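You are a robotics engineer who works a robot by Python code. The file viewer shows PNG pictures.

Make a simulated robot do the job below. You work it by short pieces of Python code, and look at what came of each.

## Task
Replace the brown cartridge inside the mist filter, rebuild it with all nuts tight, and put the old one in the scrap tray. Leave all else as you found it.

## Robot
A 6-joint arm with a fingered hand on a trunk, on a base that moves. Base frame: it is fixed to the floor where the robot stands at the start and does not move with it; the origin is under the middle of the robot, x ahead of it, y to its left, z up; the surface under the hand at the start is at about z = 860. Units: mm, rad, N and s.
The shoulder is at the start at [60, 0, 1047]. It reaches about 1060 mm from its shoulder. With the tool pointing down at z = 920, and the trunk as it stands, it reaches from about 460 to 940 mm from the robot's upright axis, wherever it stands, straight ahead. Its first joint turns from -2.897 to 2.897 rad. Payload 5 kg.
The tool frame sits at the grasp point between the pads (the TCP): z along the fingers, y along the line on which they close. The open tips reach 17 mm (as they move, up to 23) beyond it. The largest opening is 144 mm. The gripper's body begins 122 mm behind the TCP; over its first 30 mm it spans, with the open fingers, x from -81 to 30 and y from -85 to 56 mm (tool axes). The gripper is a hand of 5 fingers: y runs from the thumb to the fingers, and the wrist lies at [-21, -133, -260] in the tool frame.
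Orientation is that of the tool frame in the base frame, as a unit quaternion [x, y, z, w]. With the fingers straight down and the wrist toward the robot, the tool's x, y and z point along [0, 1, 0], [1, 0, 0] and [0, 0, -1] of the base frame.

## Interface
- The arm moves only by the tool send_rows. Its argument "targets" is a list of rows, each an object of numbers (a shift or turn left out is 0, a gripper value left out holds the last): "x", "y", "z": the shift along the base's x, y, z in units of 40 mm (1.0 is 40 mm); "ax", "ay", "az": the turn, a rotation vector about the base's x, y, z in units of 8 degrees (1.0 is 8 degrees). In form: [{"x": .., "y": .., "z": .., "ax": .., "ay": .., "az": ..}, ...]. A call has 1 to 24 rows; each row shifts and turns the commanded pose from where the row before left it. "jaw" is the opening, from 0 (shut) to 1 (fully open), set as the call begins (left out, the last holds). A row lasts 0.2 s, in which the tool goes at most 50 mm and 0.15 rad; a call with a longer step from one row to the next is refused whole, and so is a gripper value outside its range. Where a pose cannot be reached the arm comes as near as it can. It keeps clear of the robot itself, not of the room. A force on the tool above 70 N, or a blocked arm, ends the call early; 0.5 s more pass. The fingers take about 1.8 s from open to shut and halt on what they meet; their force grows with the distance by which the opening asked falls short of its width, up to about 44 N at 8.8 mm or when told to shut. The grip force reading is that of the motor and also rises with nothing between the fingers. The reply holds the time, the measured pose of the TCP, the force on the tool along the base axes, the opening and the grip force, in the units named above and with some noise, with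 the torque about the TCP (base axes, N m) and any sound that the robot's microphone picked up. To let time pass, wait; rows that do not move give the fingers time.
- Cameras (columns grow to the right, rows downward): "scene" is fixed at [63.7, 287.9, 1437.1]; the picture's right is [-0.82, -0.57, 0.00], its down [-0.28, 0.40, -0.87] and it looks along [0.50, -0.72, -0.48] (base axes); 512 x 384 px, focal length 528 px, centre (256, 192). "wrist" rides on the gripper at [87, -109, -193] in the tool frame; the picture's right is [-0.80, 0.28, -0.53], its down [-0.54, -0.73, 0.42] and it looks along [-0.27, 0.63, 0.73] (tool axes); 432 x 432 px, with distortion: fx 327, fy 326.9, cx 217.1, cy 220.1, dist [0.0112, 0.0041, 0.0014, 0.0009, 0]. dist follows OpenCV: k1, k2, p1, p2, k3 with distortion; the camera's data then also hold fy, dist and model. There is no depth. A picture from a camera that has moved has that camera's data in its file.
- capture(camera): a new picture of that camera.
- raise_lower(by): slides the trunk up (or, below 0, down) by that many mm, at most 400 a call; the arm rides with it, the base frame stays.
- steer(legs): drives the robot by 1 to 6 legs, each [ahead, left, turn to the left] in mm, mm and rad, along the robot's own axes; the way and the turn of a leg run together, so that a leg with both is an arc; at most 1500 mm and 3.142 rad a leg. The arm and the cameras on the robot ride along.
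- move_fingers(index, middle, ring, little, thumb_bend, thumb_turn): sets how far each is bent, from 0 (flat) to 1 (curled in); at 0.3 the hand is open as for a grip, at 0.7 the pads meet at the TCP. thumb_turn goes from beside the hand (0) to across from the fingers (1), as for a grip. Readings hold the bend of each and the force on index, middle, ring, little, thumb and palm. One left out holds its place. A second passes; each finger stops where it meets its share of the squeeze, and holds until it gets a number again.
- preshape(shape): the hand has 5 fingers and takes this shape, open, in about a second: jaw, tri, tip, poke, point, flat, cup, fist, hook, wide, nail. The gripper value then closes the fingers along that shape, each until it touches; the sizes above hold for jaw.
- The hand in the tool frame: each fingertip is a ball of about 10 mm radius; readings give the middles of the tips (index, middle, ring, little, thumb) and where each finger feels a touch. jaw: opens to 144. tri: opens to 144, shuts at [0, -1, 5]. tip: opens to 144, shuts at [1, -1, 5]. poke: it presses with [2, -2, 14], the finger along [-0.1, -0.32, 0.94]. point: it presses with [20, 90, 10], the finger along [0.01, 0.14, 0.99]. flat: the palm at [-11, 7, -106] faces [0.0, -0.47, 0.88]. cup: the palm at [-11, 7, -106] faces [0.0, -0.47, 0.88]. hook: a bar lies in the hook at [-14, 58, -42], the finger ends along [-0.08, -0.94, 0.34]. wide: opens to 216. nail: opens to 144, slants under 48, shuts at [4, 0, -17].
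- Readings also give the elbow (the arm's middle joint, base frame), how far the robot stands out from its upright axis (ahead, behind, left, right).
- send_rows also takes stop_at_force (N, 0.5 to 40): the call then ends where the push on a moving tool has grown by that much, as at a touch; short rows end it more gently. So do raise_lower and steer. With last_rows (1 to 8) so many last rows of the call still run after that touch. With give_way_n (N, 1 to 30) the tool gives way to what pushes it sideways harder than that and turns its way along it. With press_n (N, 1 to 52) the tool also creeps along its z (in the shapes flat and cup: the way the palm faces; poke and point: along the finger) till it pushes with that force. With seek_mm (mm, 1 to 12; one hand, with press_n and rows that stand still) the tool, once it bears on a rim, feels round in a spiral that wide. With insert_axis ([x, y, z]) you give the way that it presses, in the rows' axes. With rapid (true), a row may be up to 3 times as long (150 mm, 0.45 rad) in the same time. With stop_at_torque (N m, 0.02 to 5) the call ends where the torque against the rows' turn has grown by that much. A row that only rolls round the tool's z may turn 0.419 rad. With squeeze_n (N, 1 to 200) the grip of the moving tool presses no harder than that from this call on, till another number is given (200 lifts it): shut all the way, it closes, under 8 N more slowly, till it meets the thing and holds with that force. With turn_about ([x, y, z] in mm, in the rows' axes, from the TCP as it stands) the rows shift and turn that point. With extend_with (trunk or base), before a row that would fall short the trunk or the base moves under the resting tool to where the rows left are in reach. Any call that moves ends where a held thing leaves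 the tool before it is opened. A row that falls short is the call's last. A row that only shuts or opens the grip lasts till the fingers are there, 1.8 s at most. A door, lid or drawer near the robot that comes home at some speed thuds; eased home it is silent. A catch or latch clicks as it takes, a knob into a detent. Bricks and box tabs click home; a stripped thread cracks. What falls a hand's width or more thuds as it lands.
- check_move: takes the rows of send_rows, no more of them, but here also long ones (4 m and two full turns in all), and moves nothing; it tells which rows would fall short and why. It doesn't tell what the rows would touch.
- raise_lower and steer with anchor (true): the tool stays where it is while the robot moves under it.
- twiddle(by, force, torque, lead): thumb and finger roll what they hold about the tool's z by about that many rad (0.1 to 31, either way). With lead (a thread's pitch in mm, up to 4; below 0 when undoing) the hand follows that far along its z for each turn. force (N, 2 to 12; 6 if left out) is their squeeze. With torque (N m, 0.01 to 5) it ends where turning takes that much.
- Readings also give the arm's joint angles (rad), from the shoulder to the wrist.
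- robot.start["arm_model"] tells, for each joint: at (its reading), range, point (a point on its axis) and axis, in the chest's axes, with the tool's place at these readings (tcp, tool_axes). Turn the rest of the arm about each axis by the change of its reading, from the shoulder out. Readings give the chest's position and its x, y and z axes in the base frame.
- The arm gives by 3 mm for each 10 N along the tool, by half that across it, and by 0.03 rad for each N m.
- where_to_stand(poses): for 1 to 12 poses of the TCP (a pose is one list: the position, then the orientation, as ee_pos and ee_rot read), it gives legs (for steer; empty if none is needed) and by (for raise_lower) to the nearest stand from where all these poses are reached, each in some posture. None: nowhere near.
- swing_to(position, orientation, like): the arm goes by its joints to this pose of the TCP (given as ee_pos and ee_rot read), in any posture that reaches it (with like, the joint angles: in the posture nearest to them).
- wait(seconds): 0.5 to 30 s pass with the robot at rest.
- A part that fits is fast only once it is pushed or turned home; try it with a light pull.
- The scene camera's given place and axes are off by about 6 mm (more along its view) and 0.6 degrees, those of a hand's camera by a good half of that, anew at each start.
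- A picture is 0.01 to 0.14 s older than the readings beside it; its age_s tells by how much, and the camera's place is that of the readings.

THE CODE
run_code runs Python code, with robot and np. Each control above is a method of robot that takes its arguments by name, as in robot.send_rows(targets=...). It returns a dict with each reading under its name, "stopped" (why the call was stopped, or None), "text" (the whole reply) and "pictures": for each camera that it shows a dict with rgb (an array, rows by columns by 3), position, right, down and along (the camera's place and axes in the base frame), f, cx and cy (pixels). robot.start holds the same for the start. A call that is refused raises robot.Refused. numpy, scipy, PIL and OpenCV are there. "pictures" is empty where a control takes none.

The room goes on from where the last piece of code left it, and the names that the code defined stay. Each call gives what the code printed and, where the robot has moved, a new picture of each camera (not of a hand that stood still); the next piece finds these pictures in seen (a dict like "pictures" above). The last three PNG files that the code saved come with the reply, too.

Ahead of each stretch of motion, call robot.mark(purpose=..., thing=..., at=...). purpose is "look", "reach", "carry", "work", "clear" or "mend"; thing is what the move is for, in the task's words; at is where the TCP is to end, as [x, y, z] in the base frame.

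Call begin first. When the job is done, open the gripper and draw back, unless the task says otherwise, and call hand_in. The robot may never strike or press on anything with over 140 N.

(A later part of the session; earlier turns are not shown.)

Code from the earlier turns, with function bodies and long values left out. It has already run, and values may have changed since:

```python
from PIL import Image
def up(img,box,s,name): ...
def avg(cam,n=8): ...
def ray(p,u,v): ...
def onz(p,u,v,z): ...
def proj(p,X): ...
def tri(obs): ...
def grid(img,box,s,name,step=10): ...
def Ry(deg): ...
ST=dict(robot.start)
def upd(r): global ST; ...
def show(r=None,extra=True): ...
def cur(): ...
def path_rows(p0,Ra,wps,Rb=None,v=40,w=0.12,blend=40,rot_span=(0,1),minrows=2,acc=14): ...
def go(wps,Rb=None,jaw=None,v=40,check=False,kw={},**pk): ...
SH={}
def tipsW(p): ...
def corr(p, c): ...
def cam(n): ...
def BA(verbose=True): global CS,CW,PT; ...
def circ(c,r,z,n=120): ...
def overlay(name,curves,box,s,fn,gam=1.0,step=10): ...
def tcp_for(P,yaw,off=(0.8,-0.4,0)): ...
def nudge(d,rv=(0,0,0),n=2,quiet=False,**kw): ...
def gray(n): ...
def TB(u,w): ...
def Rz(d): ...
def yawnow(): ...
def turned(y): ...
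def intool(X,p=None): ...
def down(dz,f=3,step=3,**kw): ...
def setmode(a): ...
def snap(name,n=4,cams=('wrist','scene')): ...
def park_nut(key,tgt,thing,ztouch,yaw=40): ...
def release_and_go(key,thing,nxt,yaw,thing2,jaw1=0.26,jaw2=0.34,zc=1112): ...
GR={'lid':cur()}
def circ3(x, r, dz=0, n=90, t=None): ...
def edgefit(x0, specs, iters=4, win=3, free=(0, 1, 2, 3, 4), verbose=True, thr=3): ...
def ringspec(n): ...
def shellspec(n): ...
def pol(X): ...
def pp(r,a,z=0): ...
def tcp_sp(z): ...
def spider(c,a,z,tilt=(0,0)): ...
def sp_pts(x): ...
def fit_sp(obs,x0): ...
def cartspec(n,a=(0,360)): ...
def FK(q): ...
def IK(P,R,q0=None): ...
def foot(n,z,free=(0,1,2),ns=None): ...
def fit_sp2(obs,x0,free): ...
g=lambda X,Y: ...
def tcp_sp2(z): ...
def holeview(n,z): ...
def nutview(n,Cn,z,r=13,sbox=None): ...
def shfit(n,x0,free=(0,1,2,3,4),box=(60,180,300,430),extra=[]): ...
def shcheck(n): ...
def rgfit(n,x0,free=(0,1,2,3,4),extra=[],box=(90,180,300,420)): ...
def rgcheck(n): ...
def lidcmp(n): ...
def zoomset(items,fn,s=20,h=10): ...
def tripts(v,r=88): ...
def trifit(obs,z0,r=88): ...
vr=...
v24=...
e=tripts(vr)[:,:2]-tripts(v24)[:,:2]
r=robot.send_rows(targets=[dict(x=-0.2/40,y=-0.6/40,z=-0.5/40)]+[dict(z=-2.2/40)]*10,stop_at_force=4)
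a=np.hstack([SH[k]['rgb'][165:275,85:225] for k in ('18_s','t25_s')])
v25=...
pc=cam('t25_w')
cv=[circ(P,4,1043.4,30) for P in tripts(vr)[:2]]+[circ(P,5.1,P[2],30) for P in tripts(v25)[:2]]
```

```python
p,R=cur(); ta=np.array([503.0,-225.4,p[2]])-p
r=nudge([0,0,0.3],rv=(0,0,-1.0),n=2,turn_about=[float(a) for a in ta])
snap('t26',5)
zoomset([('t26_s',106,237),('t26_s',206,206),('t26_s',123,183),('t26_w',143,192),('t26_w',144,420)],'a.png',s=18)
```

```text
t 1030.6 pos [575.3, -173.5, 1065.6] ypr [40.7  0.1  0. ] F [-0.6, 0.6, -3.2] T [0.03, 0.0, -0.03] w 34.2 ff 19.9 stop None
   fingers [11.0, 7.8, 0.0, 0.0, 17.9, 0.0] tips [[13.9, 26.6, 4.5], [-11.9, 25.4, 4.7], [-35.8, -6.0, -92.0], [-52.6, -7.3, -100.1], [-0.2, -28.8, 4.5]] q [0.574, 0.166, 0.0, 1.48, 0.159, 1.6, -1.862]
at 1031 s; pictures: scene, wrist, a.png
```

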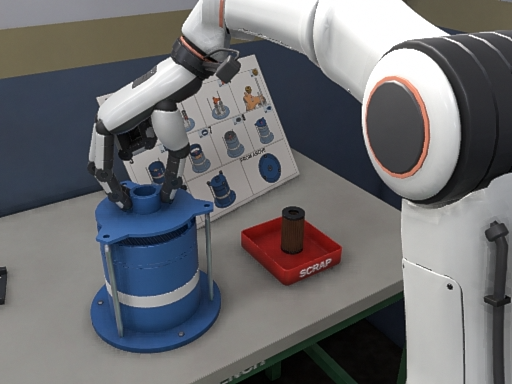

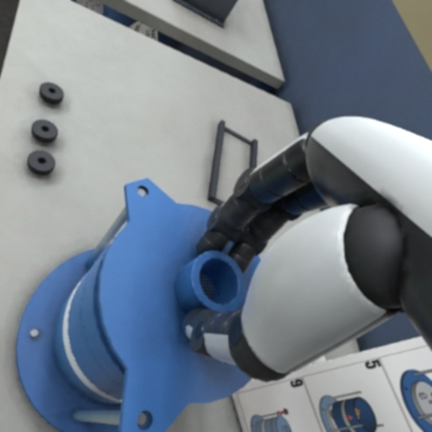

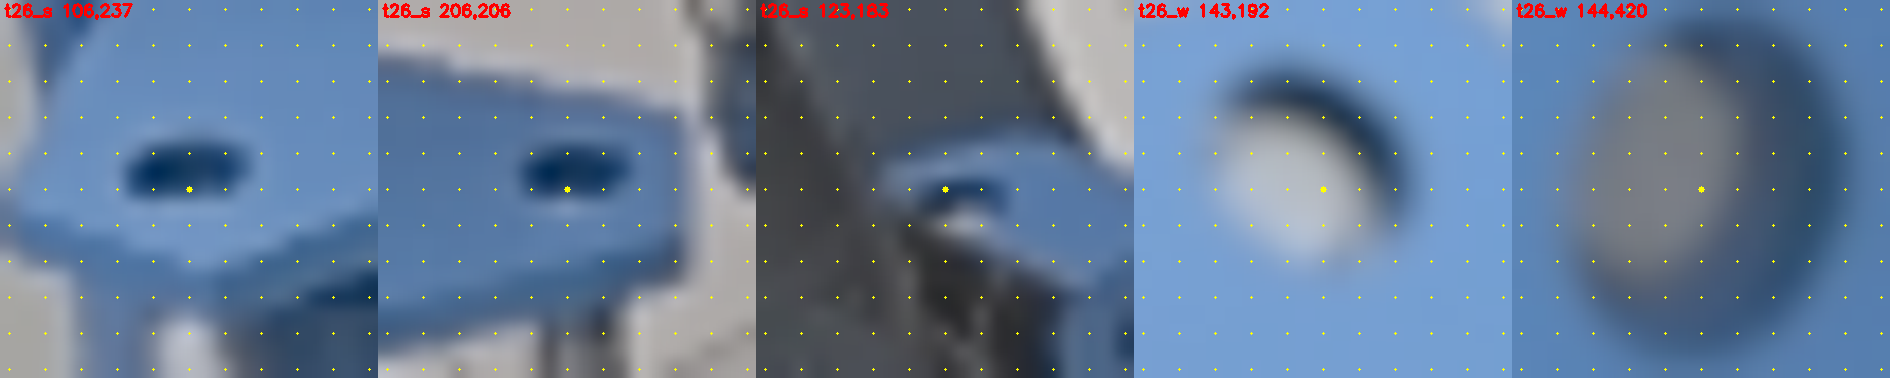

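```python
v26=trifit([('t26_s',0,(105.9,236.1)),('t26_s',1,(206.35,205.15)),('t26_s',2,(123.9,183.9)),('t26_w',0,(142.3,190.6)),('t26_w',1,(144.3,419.9))],1047)
print(tripts(vr)[:,:2]-tripts(v26)[:,:2])
pc=cam('t26_w')
print('tips seen',np.ravel(onz(pc,141.0,192.5,1043.5)),np.ravel(onz(pc,141.0,419.0,1043.5)))
cv=[circ(P,3.2,1043.4,30) for P in tripts(vr)[:2]]+[circ(P,5.1,P[2],30) for P in tripts(v26)[:2]]
overlay('t26_w',cv,(128,178,158,208),30,'a.png',gam=1.0,step=5)
overlay('t26_w',cv,(128,402,158,432),30,'b.png',gam=0.7,step=5)
```

```text
[573.22, -172.91, 1046.17, 0.49, 0.8, 0.52] res [0.03, -0.52, 0.16, -0.06, 0.06, -0.01, -0.23, 0.35, -0.02, -0.33, 0.08, 0.05]
[[560.7, -85.8, 1047.5], [504.1, -227.3, 1046.0], [654.9, -205.6, 1045.0]]
[[-0.1  2. ]
 [-1.5  2.6]
 [-1.3  1. ]]
tips seen [ 561.7  -85.1 1043.5] [ 503.3 -226.6 1043.5]
at 1031 s; pictures: a.png, b.png
```

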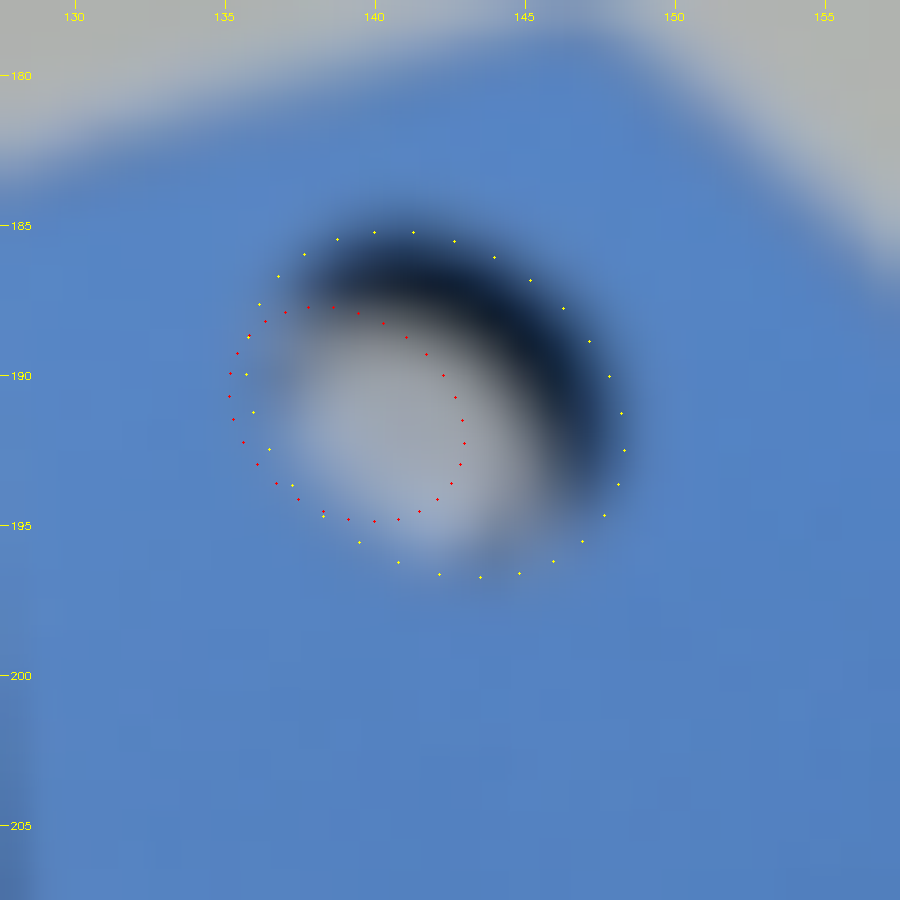

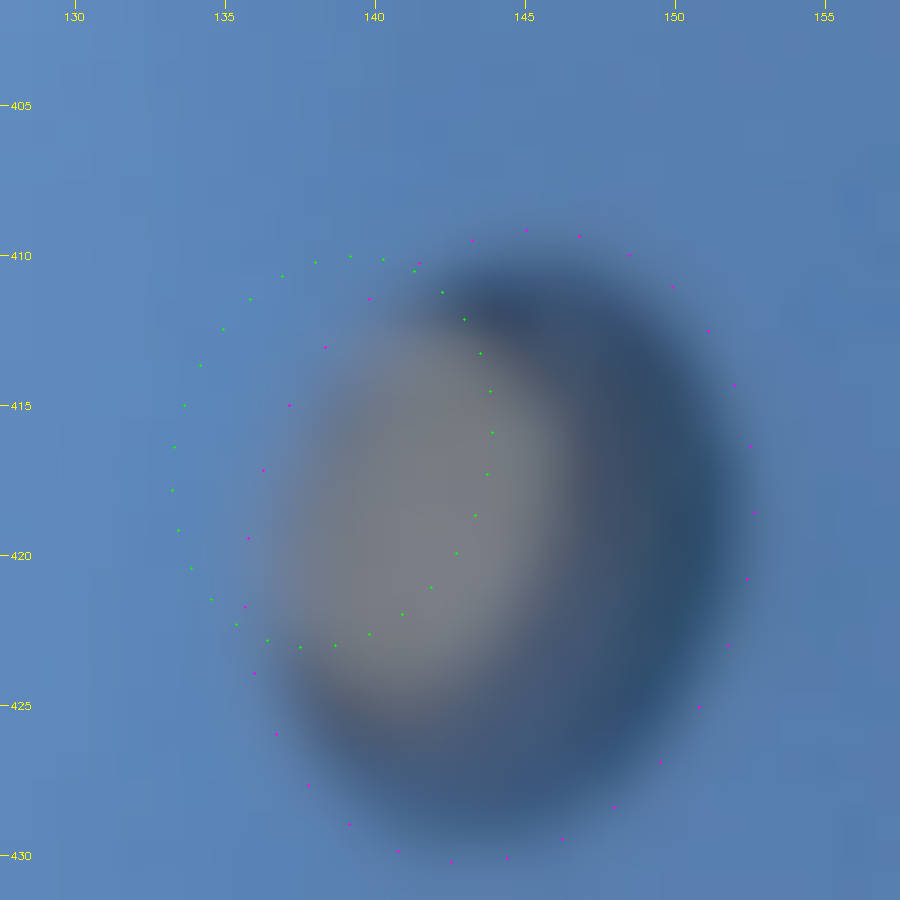

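```python
r=robot.send_rows(targets=[dict(y=0.2/40,z=-1.5/40)]+[dict(z=-2.3/40)]*9,stop_at_force=6); upd(r); show(r)
snap('t27',3)
a=np.hstack([SH[k]['rgb'][165:275,85:225] for k in ('18_s','t27_s')]); Image.fromarray(a).resize((1960,770),Image.LANCZOS).save('b.png')
```

```text
t 1033.2 pos [572.4, -173.8, 1050.7] ypr [41.   0.  -0.1] F [0.2, 0.7, -1.3] T [-0.02, -0.03, 0.06] w 34.7 ff 19.7 stop stopped in row 10: the force on the tool changed by as much as was asked; the commanded pose now lies on the row's line, as far along as the tool got
   fingers [12.1, 7.4, 0.0, 0.0, 18.6, 0.1] tips [[12.1, 26.5, 5.1], [-12.2, 25.4, 5.2], [-35.8, -6.0, -92.0], [-52.6, -7.3, -100.1], [-0.2, -28.8, 4.4]] q [0.574, 0.164, 0.0, 1.52, 0.18, 1.56, -1.871]
at 1033 s; pictures: scene, wrist, b.png
```

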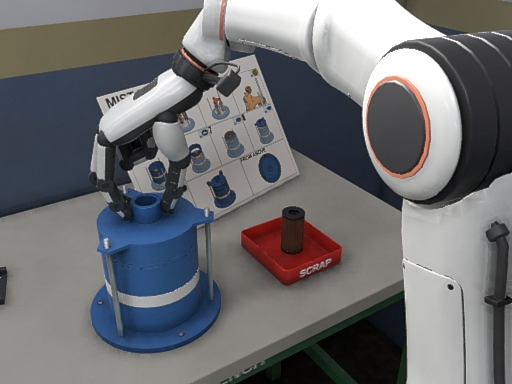

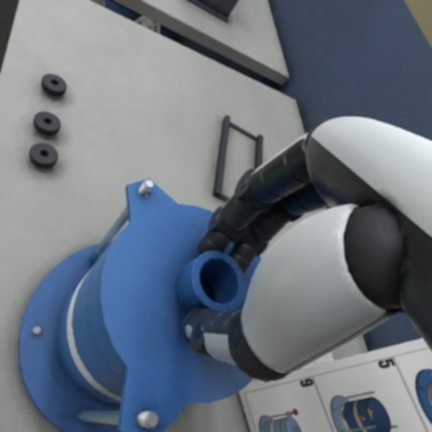

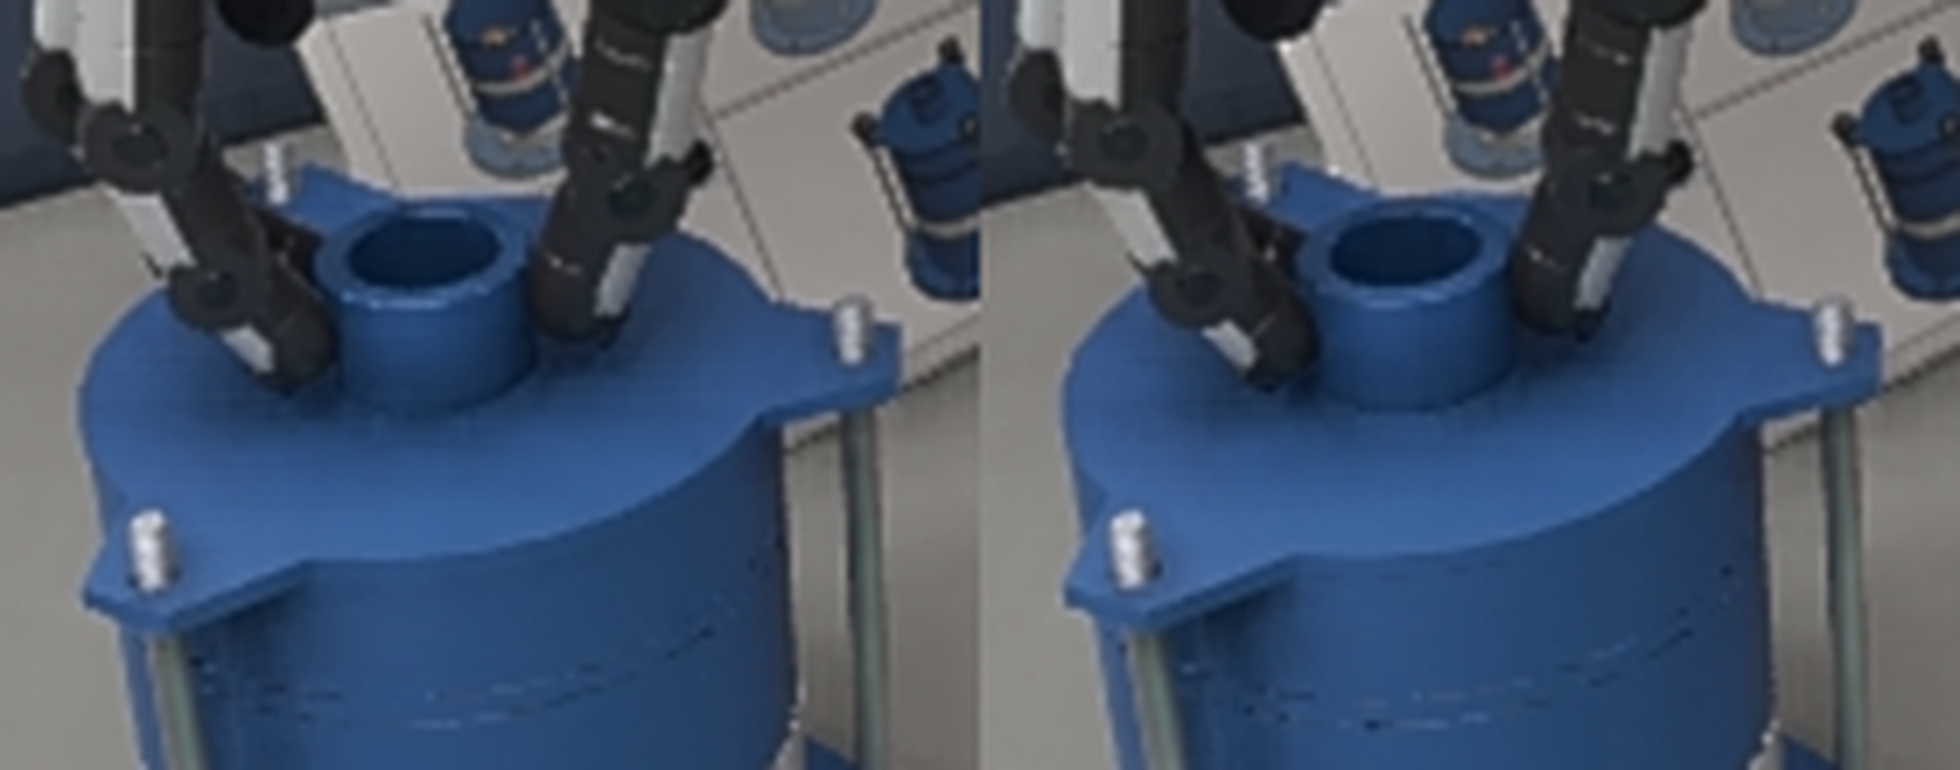

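```python
robot.mark(purpose='work',thing='lid',at=[572.4,-173.5,1048.5])
r=nudge([0,0,-3.0],n=3)
snap('t28',4)
a=np.hstack([SH[k]['rgb'][165:275,85:225] for k in ('18_s','t28_s')]); Image.fromarray(a).resize((1960,770),Image.LANCZOS).save('b.png')
```

```text
t 1034.0 pos [572.7, -173.4, 1050.4] ypr [41.   0.  -0.1] F [-0.8, -1.1, 3.2] T [0.01, 0.01, 0.07] w 34.7 ff 19.8 stop None
   fingers [11.6, 7.4, 0.0, 0.0, 19.8, 0.0] tips [[12.1, 26.5, 5.1], [-12.2, 25.4, 5.2], [-35.8, -6.0, -92.0], [-52.6, -7.3, -100.1], [-0.2, -28.8, 4.4]] q [0.572, 0.164, 0.0, 1.522, 0.182, 1.559, -1.869]
at 1034 s; pictures: scene, wrist, b.png
```

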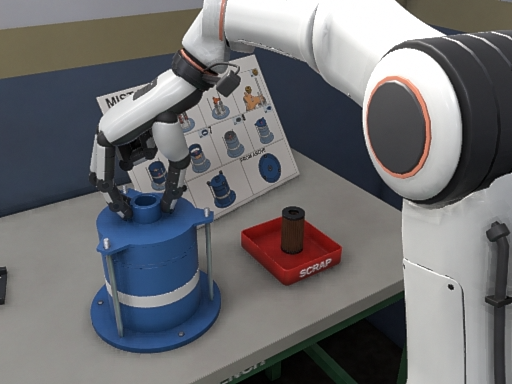

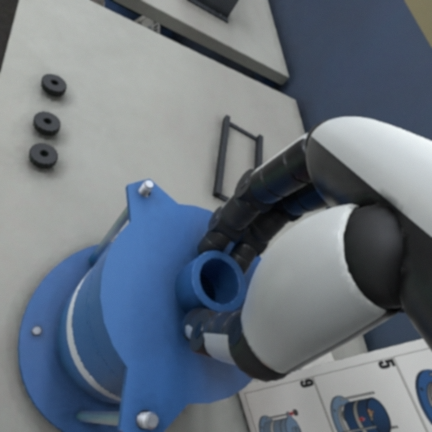

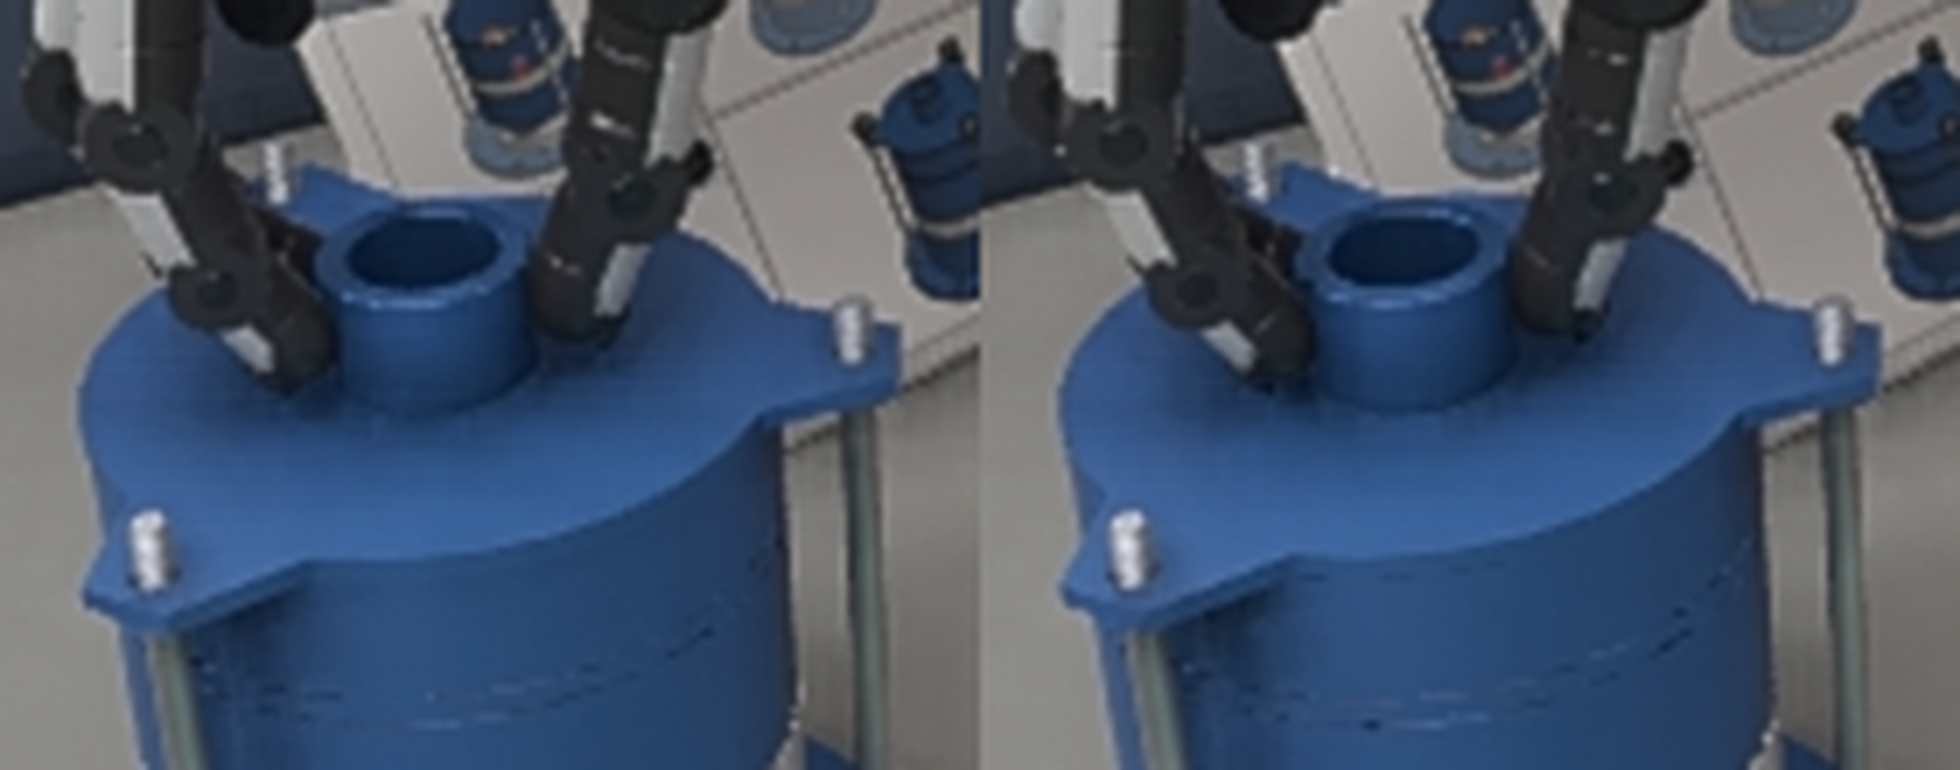

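```python
p,R=cur(); GR['lid_back']=(p,R)
robot.mark(purpose='clear',thing='lid',at=[float(p[0]),float(p[1]),1100.0])
nudge([0,0,1.5],n=1,jaw=0.42)
H=tcp_for([548,57,912],45,(0.8,-0.4,0))
robot.mark(purpose='reach',thing='first black nut',at=[float(H[0]),float(H[1]),879.0])
go([[p[0],p[1],1110],[H[0],H[1],1085],H],45,blend=60,rot_span=(0.2,0.9))
r=upd(robot.preshape(shape='tip')); show(r)
snap('t29',3)
cv=[circ(np.array(c),14.5,877,30) for c in ((548,57),(568.5,104.5),(594,167))]
overlay('t29_w',cv,(130,130,280,340),5,'a.png',gam=0.6)
```

```text
t 1034.7 pos [574.7, -173.8, 1049.6] ypr [41.   0.  -0.1] F [0.5, 0.0, 0.3] T [0.0, 0.0, -0.02] w 38.5 ff 0.1 stop None
   fingers [0.6, 0.1, 0.1, 0.0, 0.3, 0.1] tips [[11.8, 29.2, 6.0], [-13.3, 27.9, 5.3], [-35.8, -6.0, -92.0], [-52.6, -7.3, -100.1], [-0.4, -32.3, 3.9]] q [0.574, 0.164, 0.0, 1.52, 0.182, 1.559, -1.871]
t 1038.7 pos [549.2, 57.5, 911.6] ypr [44.6  0.2  0.1] F [0.4, -0.1, -0.4] T [0.02, -0.01, -0.02] w 60.1 ff 0.1 stop None
   fingers [0.0, 0.0, 0.0, 0.0, 0.0, 0.0] tips [[11.6, 40.4, 6.3], [-13.2, 40.2, 6.4], [-35.4, -10.6, -78.0], [-51.7, -11.4, -87.9], [0.3, -41.9, 3.6]] q [0.127, -0.021, 0.0, 2.079, 0.483, 0.929, -1.599]
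t 1039.5 pos [549.2, 57.4, 911.7] ypr [44.6  0.2  0.1] F [0.0, -0.6, -0.3] T [-0.02, -0.01, 0.0] w 131.3 ff 0.0 stop None
   fingers [0.1, 0.0, 0.0, 0.1, 0.0, 0.0] tips [[1.0, 81.6, 4.5], [-13.1, -5.0, -61.9], [-35.4, -10.6, -78.0], [-51.7, -11.4, -87.9], [-1.3, -82.1, 2.9]] q [0.127, -0.021, 0.0, 2.079, 0.483, 0.927, -1.599]
at 1043 s; pictures: scene, wrist, a.png
```

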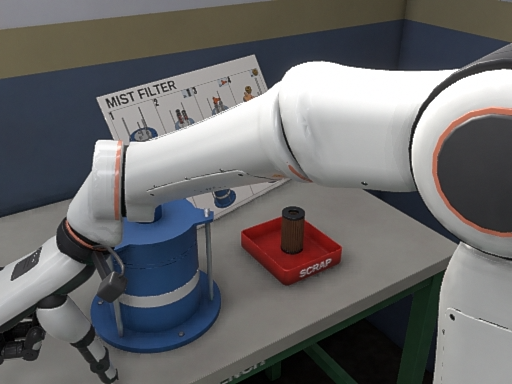

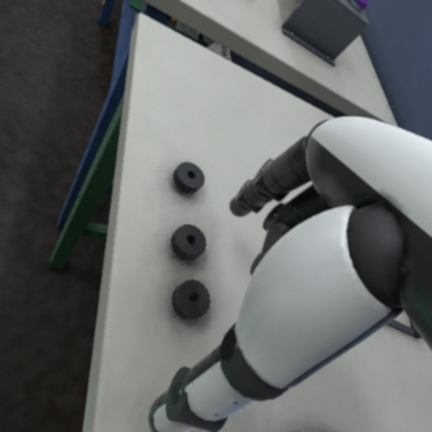

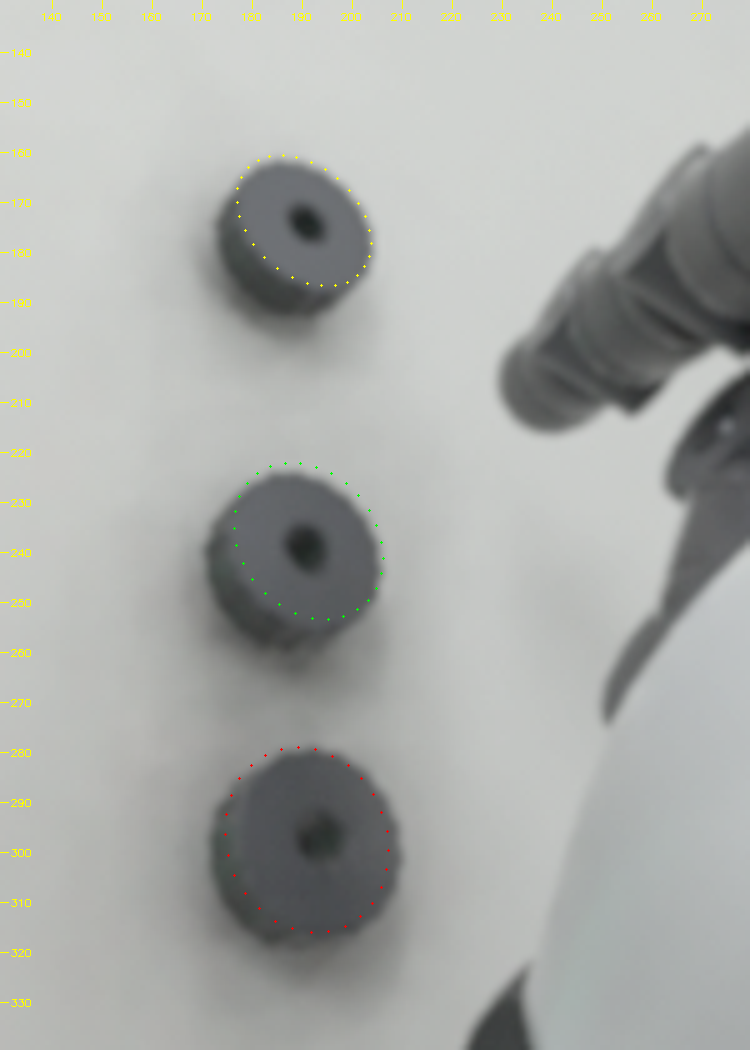

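```python
pc=cam('t29_w')
N=[np.ravel(onz(pc,u,v,877)) for u,v in ((193.6,297.0),(190.8,239.3),(191,174.2))]; print(N)
H=tcp_for([N[0][0],N[0][1],879.0],38,(0.6,-0.6,0)); p,R=cur(); d=H-p; dy=38-yawnow()
rows=[dict(x=float(d[0]/6/40),y=float(d[1]/6/40),z=-2.5/40,az=float(dy/6/8))]*6+[dict(z=float((d[2]+15)/4/40))]*4
r=upd(robot.send_rows(targets=rows,jaw=0.275,squeeze_n=14)); show(r)
print(intool(N[0]))
snap('t30',3,('wrist',))
overlay('t30_w',[circ(N[0],14.5,877,30),[N[0]]],(165,225,265,335),9,'a.png',gam=0.6,step=5)
```

```text
[array([550. ,  56.5, 877. ]), array([567., 103., 877.]), array([594.1, 166.2, 877. ])]
t 1047.5 pos [551.1, 55.3, 877.9] ypr [38.4  0.2  0.1] F [0.5, 0.4, -0.2] T [0.01, 0.01, 0.0] w 40.7 ff 0.2 stop None
   fingers [0.0, 0.1, 0.1, 0.1, 0.0, 0.1] tips [[1.1, 29.0, 4.8], [-12.3, -6.0, -67.6], [-36.1, -9.7, -79.3], [-51.7, -11.4, -87.9], [-0.6, -30.7, 4.0]] q [0.112, -0.007, 0.0, 2.155, 0.574, 0.759, -1.522]
[ 1.6 -0.2  0.9]
at 1047 s; pictures: scene, wrist, a.png
```

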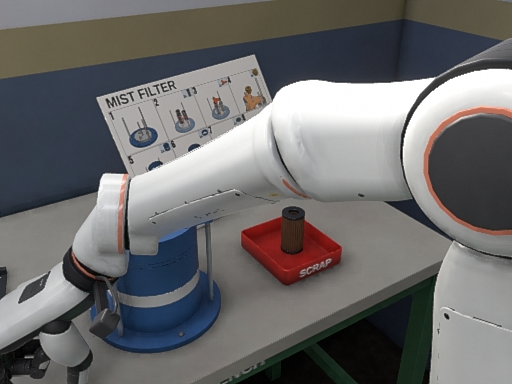

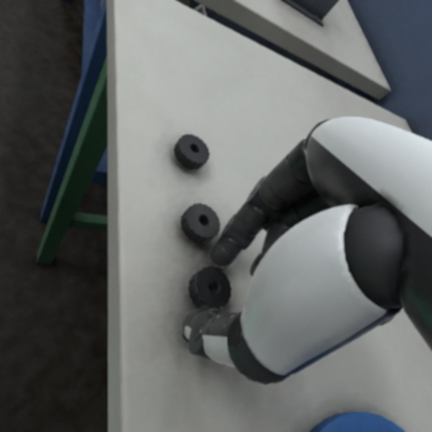

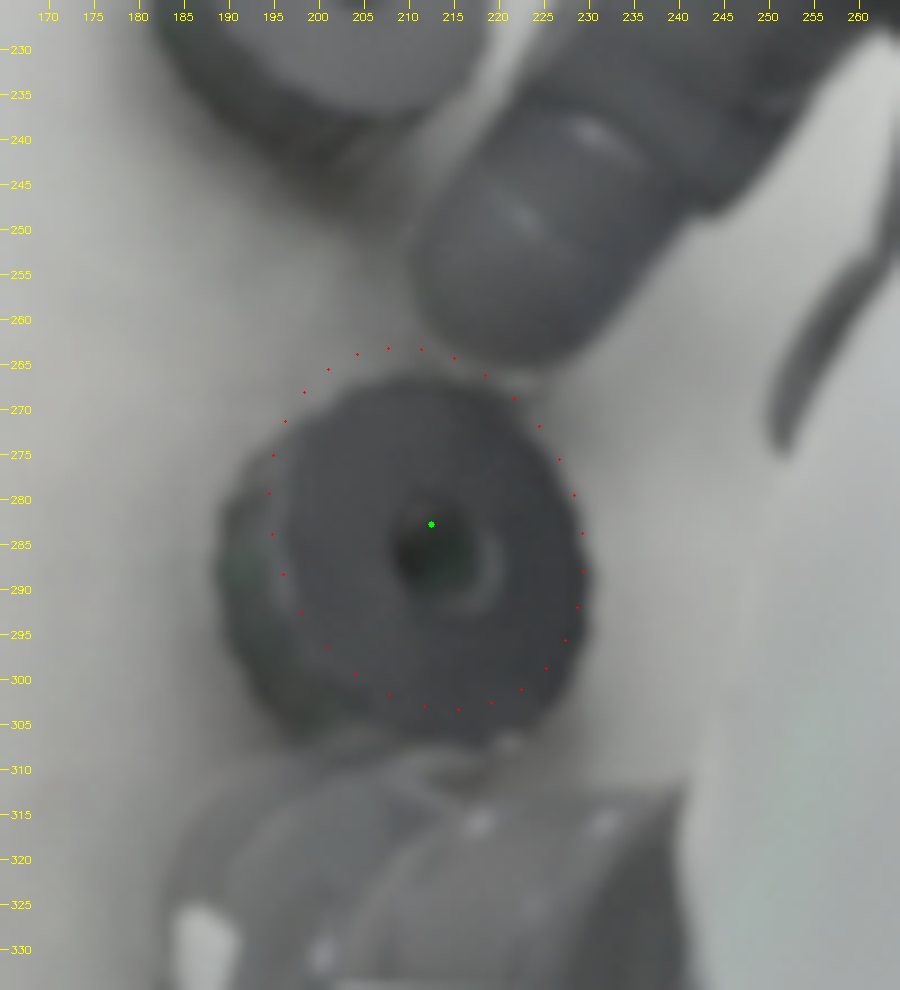

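```python
r=nudge([0,0,0],n=1,jaw=0.0,squeeze_n=14); print(r['touch'])
snap('t31',3,('wrist',))
p,R=cur(); PN1=p.copy()
RF=np.array([561.3,-84.8])
H=tcp_for([RF[0],RF[1],1066],38,(0.7,-1.0,0))
robot.mark(purpose='carry',thing='first black nut',at=[float(H[0]),float(H[1]),1050.0])
go([[p[0],p[1],1090],[H[0],H[1],1090],H],38,v=34,blend=50,acc=10)
snap('t32',4)
a=np.hstack([SH[k]['rgb'][240:330,165:255] for k in ('t31_w','t32_w')]); a=(255*(a/255.)**0.6).astype(np.uint8)
Image.fromarray(a).resize((1800,900),Image.LANCZOS).save('c.png')
nutview('t32',np.r_[RF,1043.5],1063,r=14.5)
```

```text
t 1048.8 pos [550.0, 55.7, 878.6] ypr [38.4  0.2 -0.1] F [-0.7, 0.2, -0.8] T [-0.01, -0.01, -0.03] w 29.1 ff 14.0 stop None
   fingers [7.2, 0.0, 0.1, 0.1, 7.2, 0.0] tips [[1.2, 21.4, 5.0], [-11.9, -4.8, -70.0], [-35.7, -10.2, -80.7], [-50.4, -12.5, -89.7], [-0.4, -23.9, 3.9]] q [0.112, -0.009, 0.0, 2.157, 0.574, 0.761, -1.522]
[[-0.7, 12.9, 4.4], None, None, None, [0.6, -14.9, 3.4]]
t 1052.1 pos [562.0, -85.2, 1064.9] ypr [37.8  0.1  0.4] F [-0.1, 1.0, -0.1] T [0.03, -0.03, 0.0] w 26.0 ff 14.3 stop None
   fingers [11.1, 0.1, 0.1, 0.0, 11.1, 0.1] tips [[-0.3, 22.4, 5.0], [-11.7, -2.5, -83.3], [-34.5, -6.1, -92.8], [-51.7, -8.0, -99.3], [-0.1, -23.4, 3.1]] q [0.424, -0.003, 0.0, 1.681, 0.206, 1.422, -1.639]
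at 1052 s; pictures: scene, wrist, c.png, a.png, b.png
```

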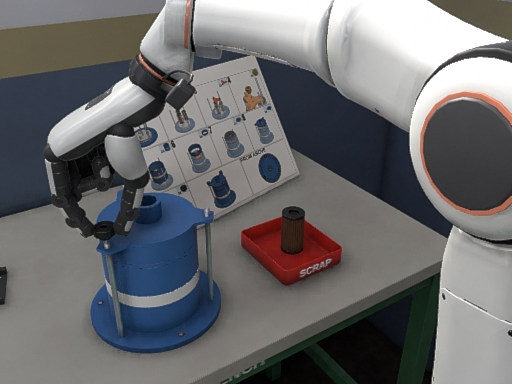

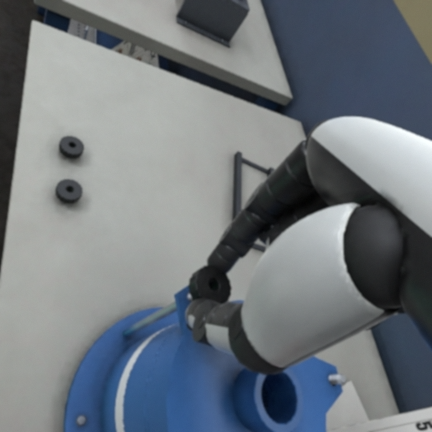

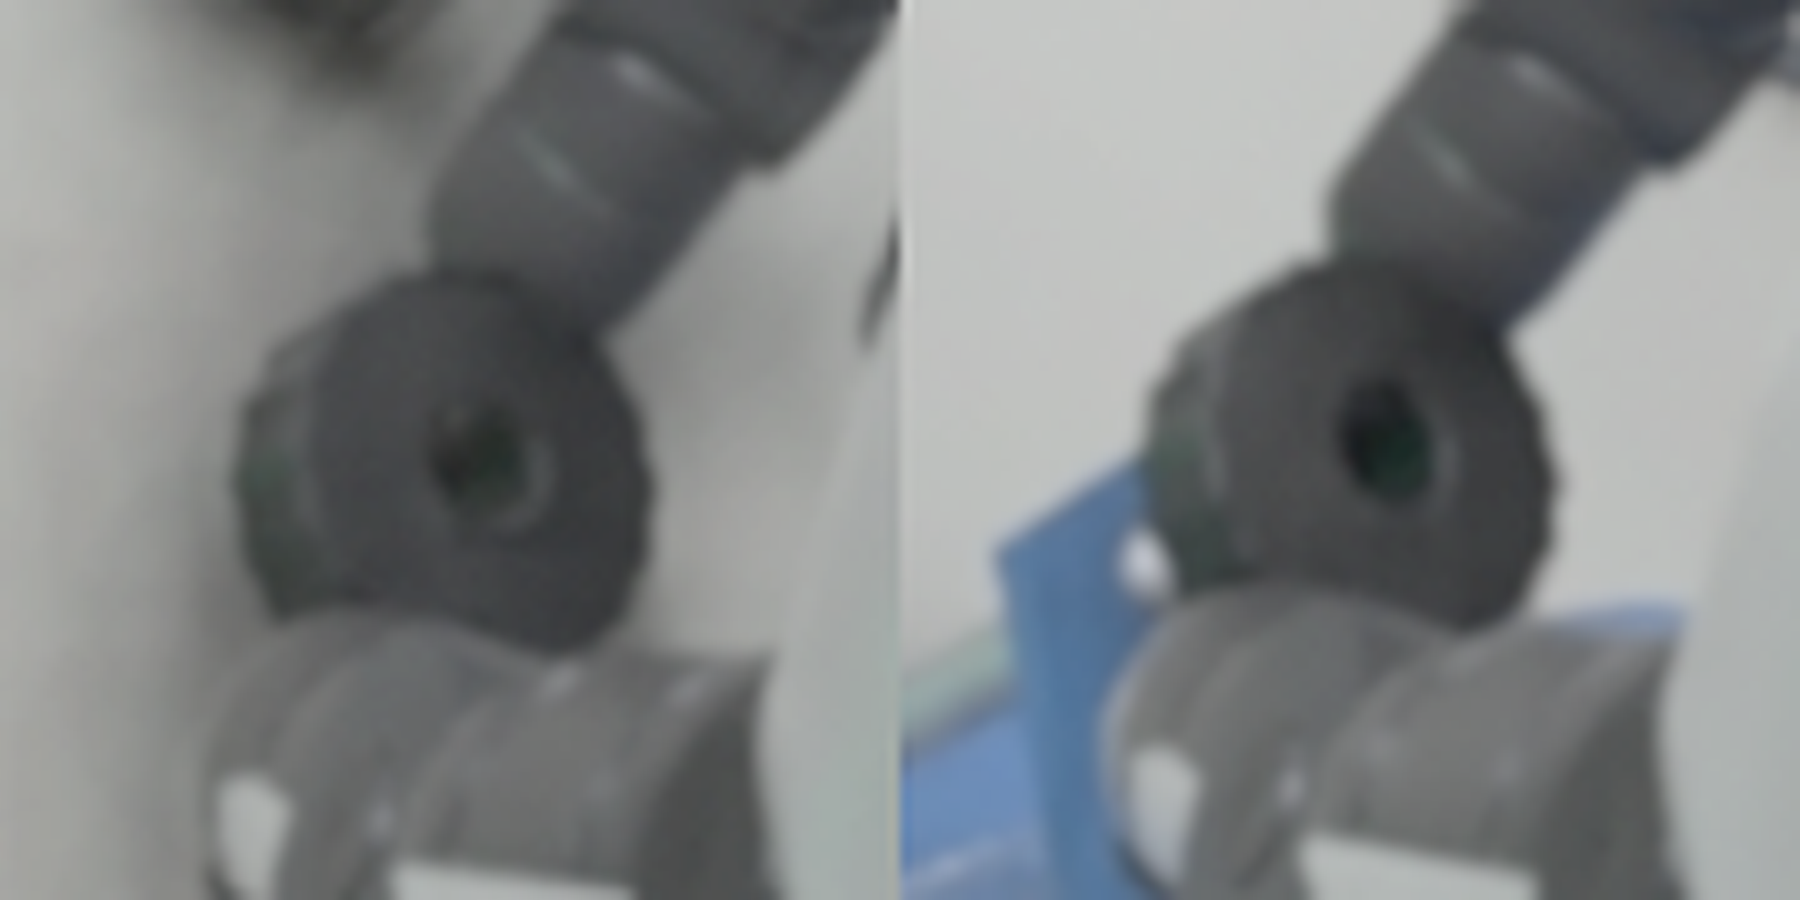

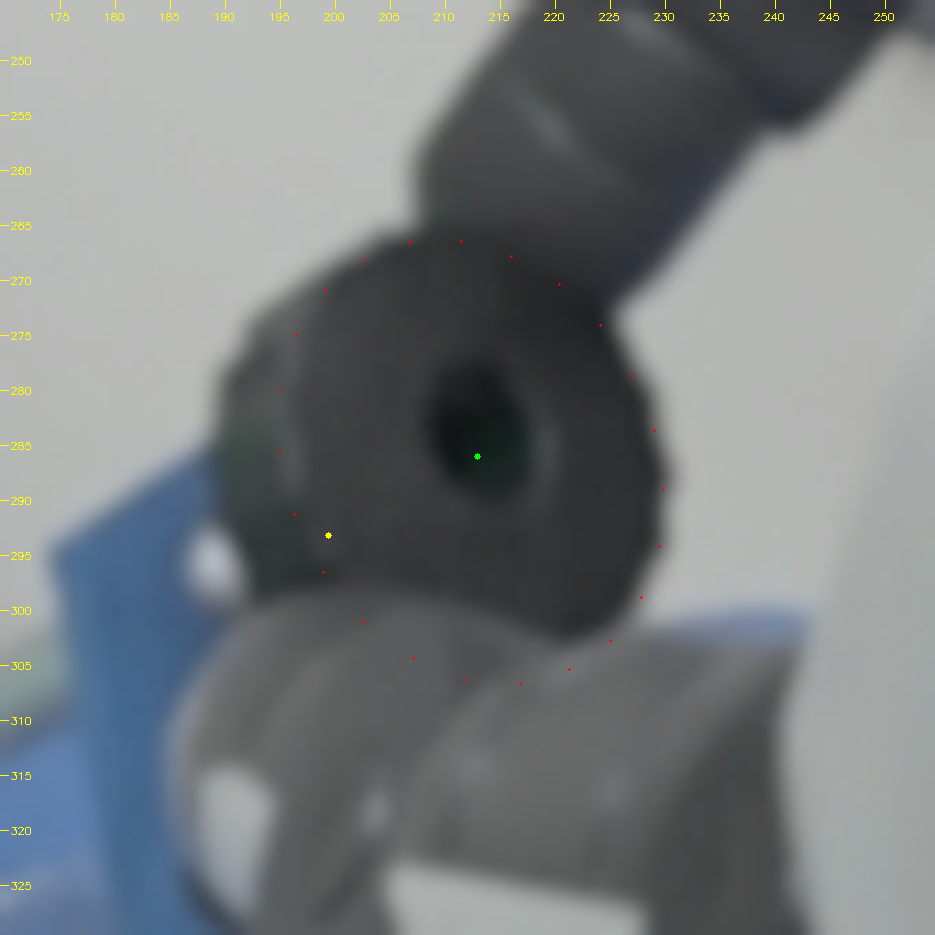

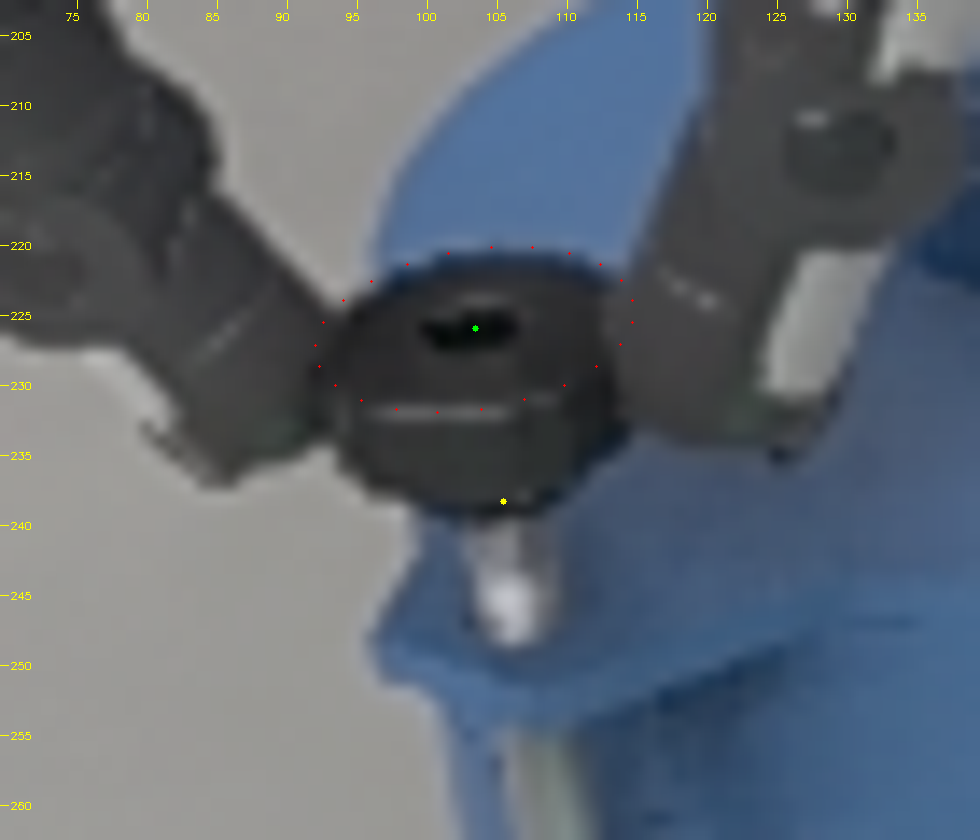

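```python
ks=[k for k in ('0_s','1_s','2_s','3_s','4_s','5_s','6_s','9_s') if k in SH]
ims=[np.array(Image.fromarray((255*(SH[k]['rgb'][215:265,80:135]/255.)**0.7).astype(np.uint8)).resize((440,400),Image.BICUBIC)) for k in ks]
Image.fromarray(np.vstack([np.hstack(ims[:4]),np.hstack(ims[4:8])])).save('a.png')
overlay('0_s',[circ(RF,14.5,1048.7,24),circ(RF,14.5,1043,24),circ(RF,14.5,1030,24)],(80,215,135,265),16,'b.png',gam=0.6,step=5)
for k in ks: print(k,SH[k].get('ee_pos'))
```

```text
0_s None
1_s [ 554.2  -75.4 1151.4]
2_s [ 562.1  -84.7 1072. ]
3_s [ 562.5  -83.9 1052.6]
4_s [ 563.8  -84.2 1052.4]
5_s [ 562.2  -84.  1062. ]
6_s [550.3  55.4 899.8]
9_s [ 503.9 -226.  1073.5]
at 1052 s; pictures: a.png, b.png
```

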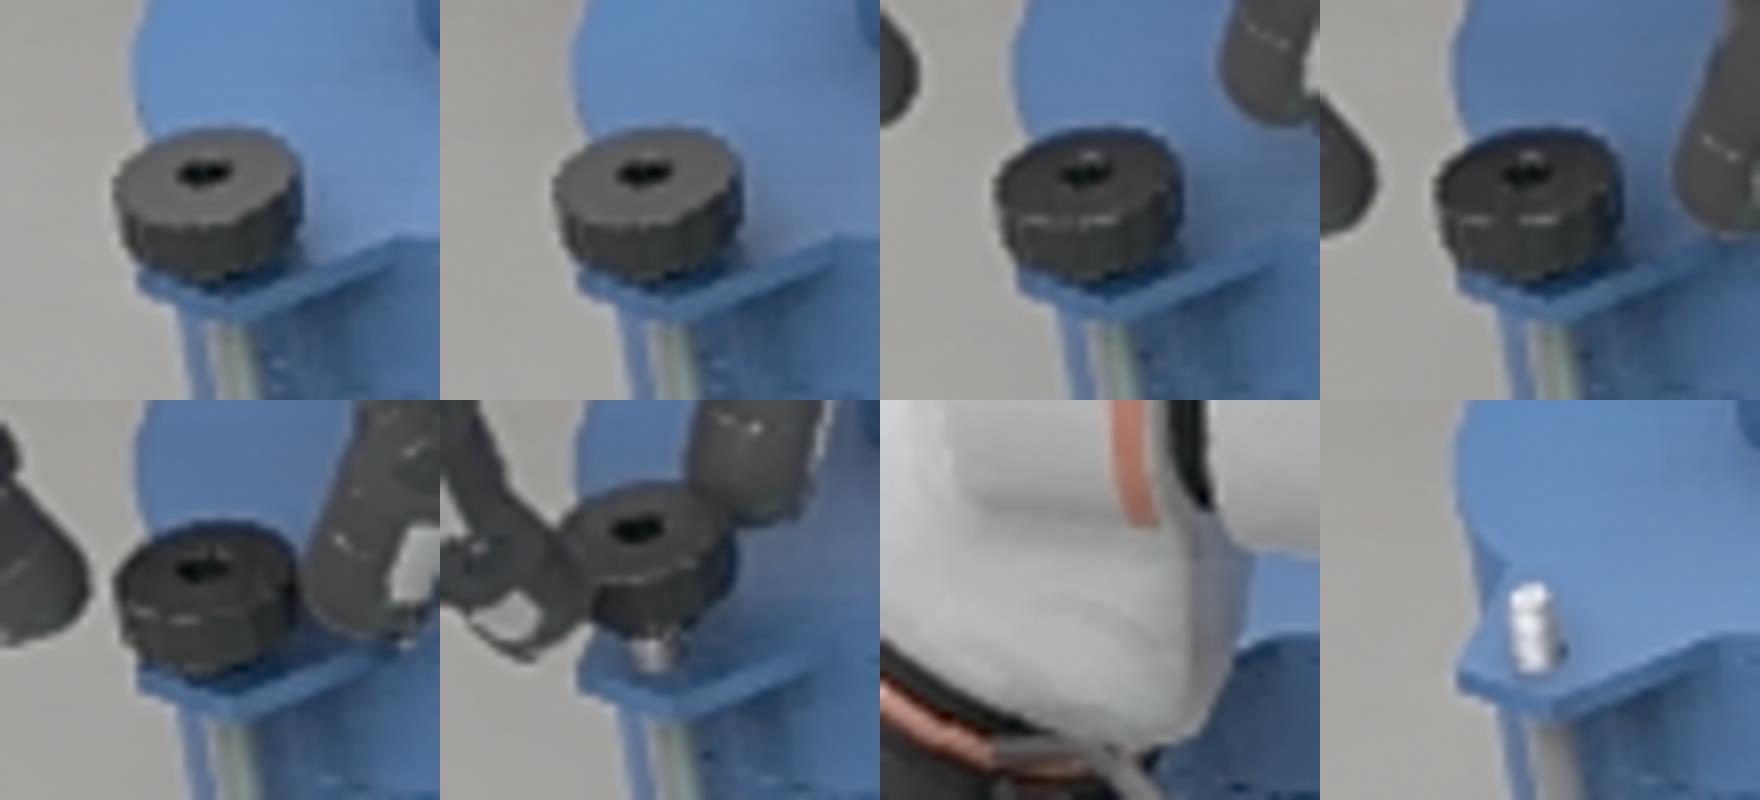

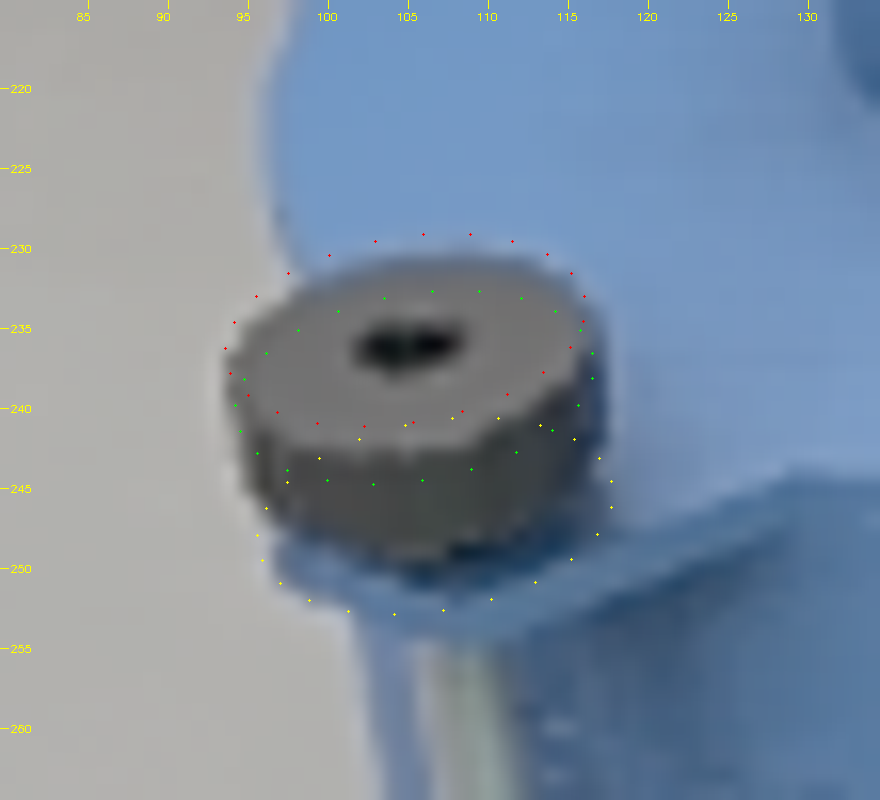

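```python
r=robot.send_rows(targets=[dict(x=-0.6/40,y=-0.5/40,z=-0.5/40)]+[dict(z=-2.0/40)]*9,stop_at_force=3); upd(r); show(r)
snap('t33',3)
nutview('t33',np.r_[RF,1043.5],ST['ee_pos'][2]-2,r=14.5)
```

```text
t 1054.4 pos [561.8, -84.5, 1052.7] ypr [37.8  0.1  0.4] F [0.3, 1.9, -1.3] T [0.03, -0.06, -0.02] w 25.5 ff 13.7 stop stopped in row 9: the force on the tool changed by as much as was asked; the commanded pose now lies on the row's line, as far along as the tool got
   fingers [12.2, 0.0, 0.0, 0.0, 10.6, 0.0] tips [[0.2, 21.1, 6.0], [-11.7, -2.5, -83.3], [-34.5, -6.1, -92.8], [-51.7, -8.0, -99.3], [0.6, -22.1, 3.5]] q [0.428, -0.003, 0.0, 1.71, 0.227, 1.393, -1.649]
at 1054 s; pictures: scene, wrist, a.png, b.png
```

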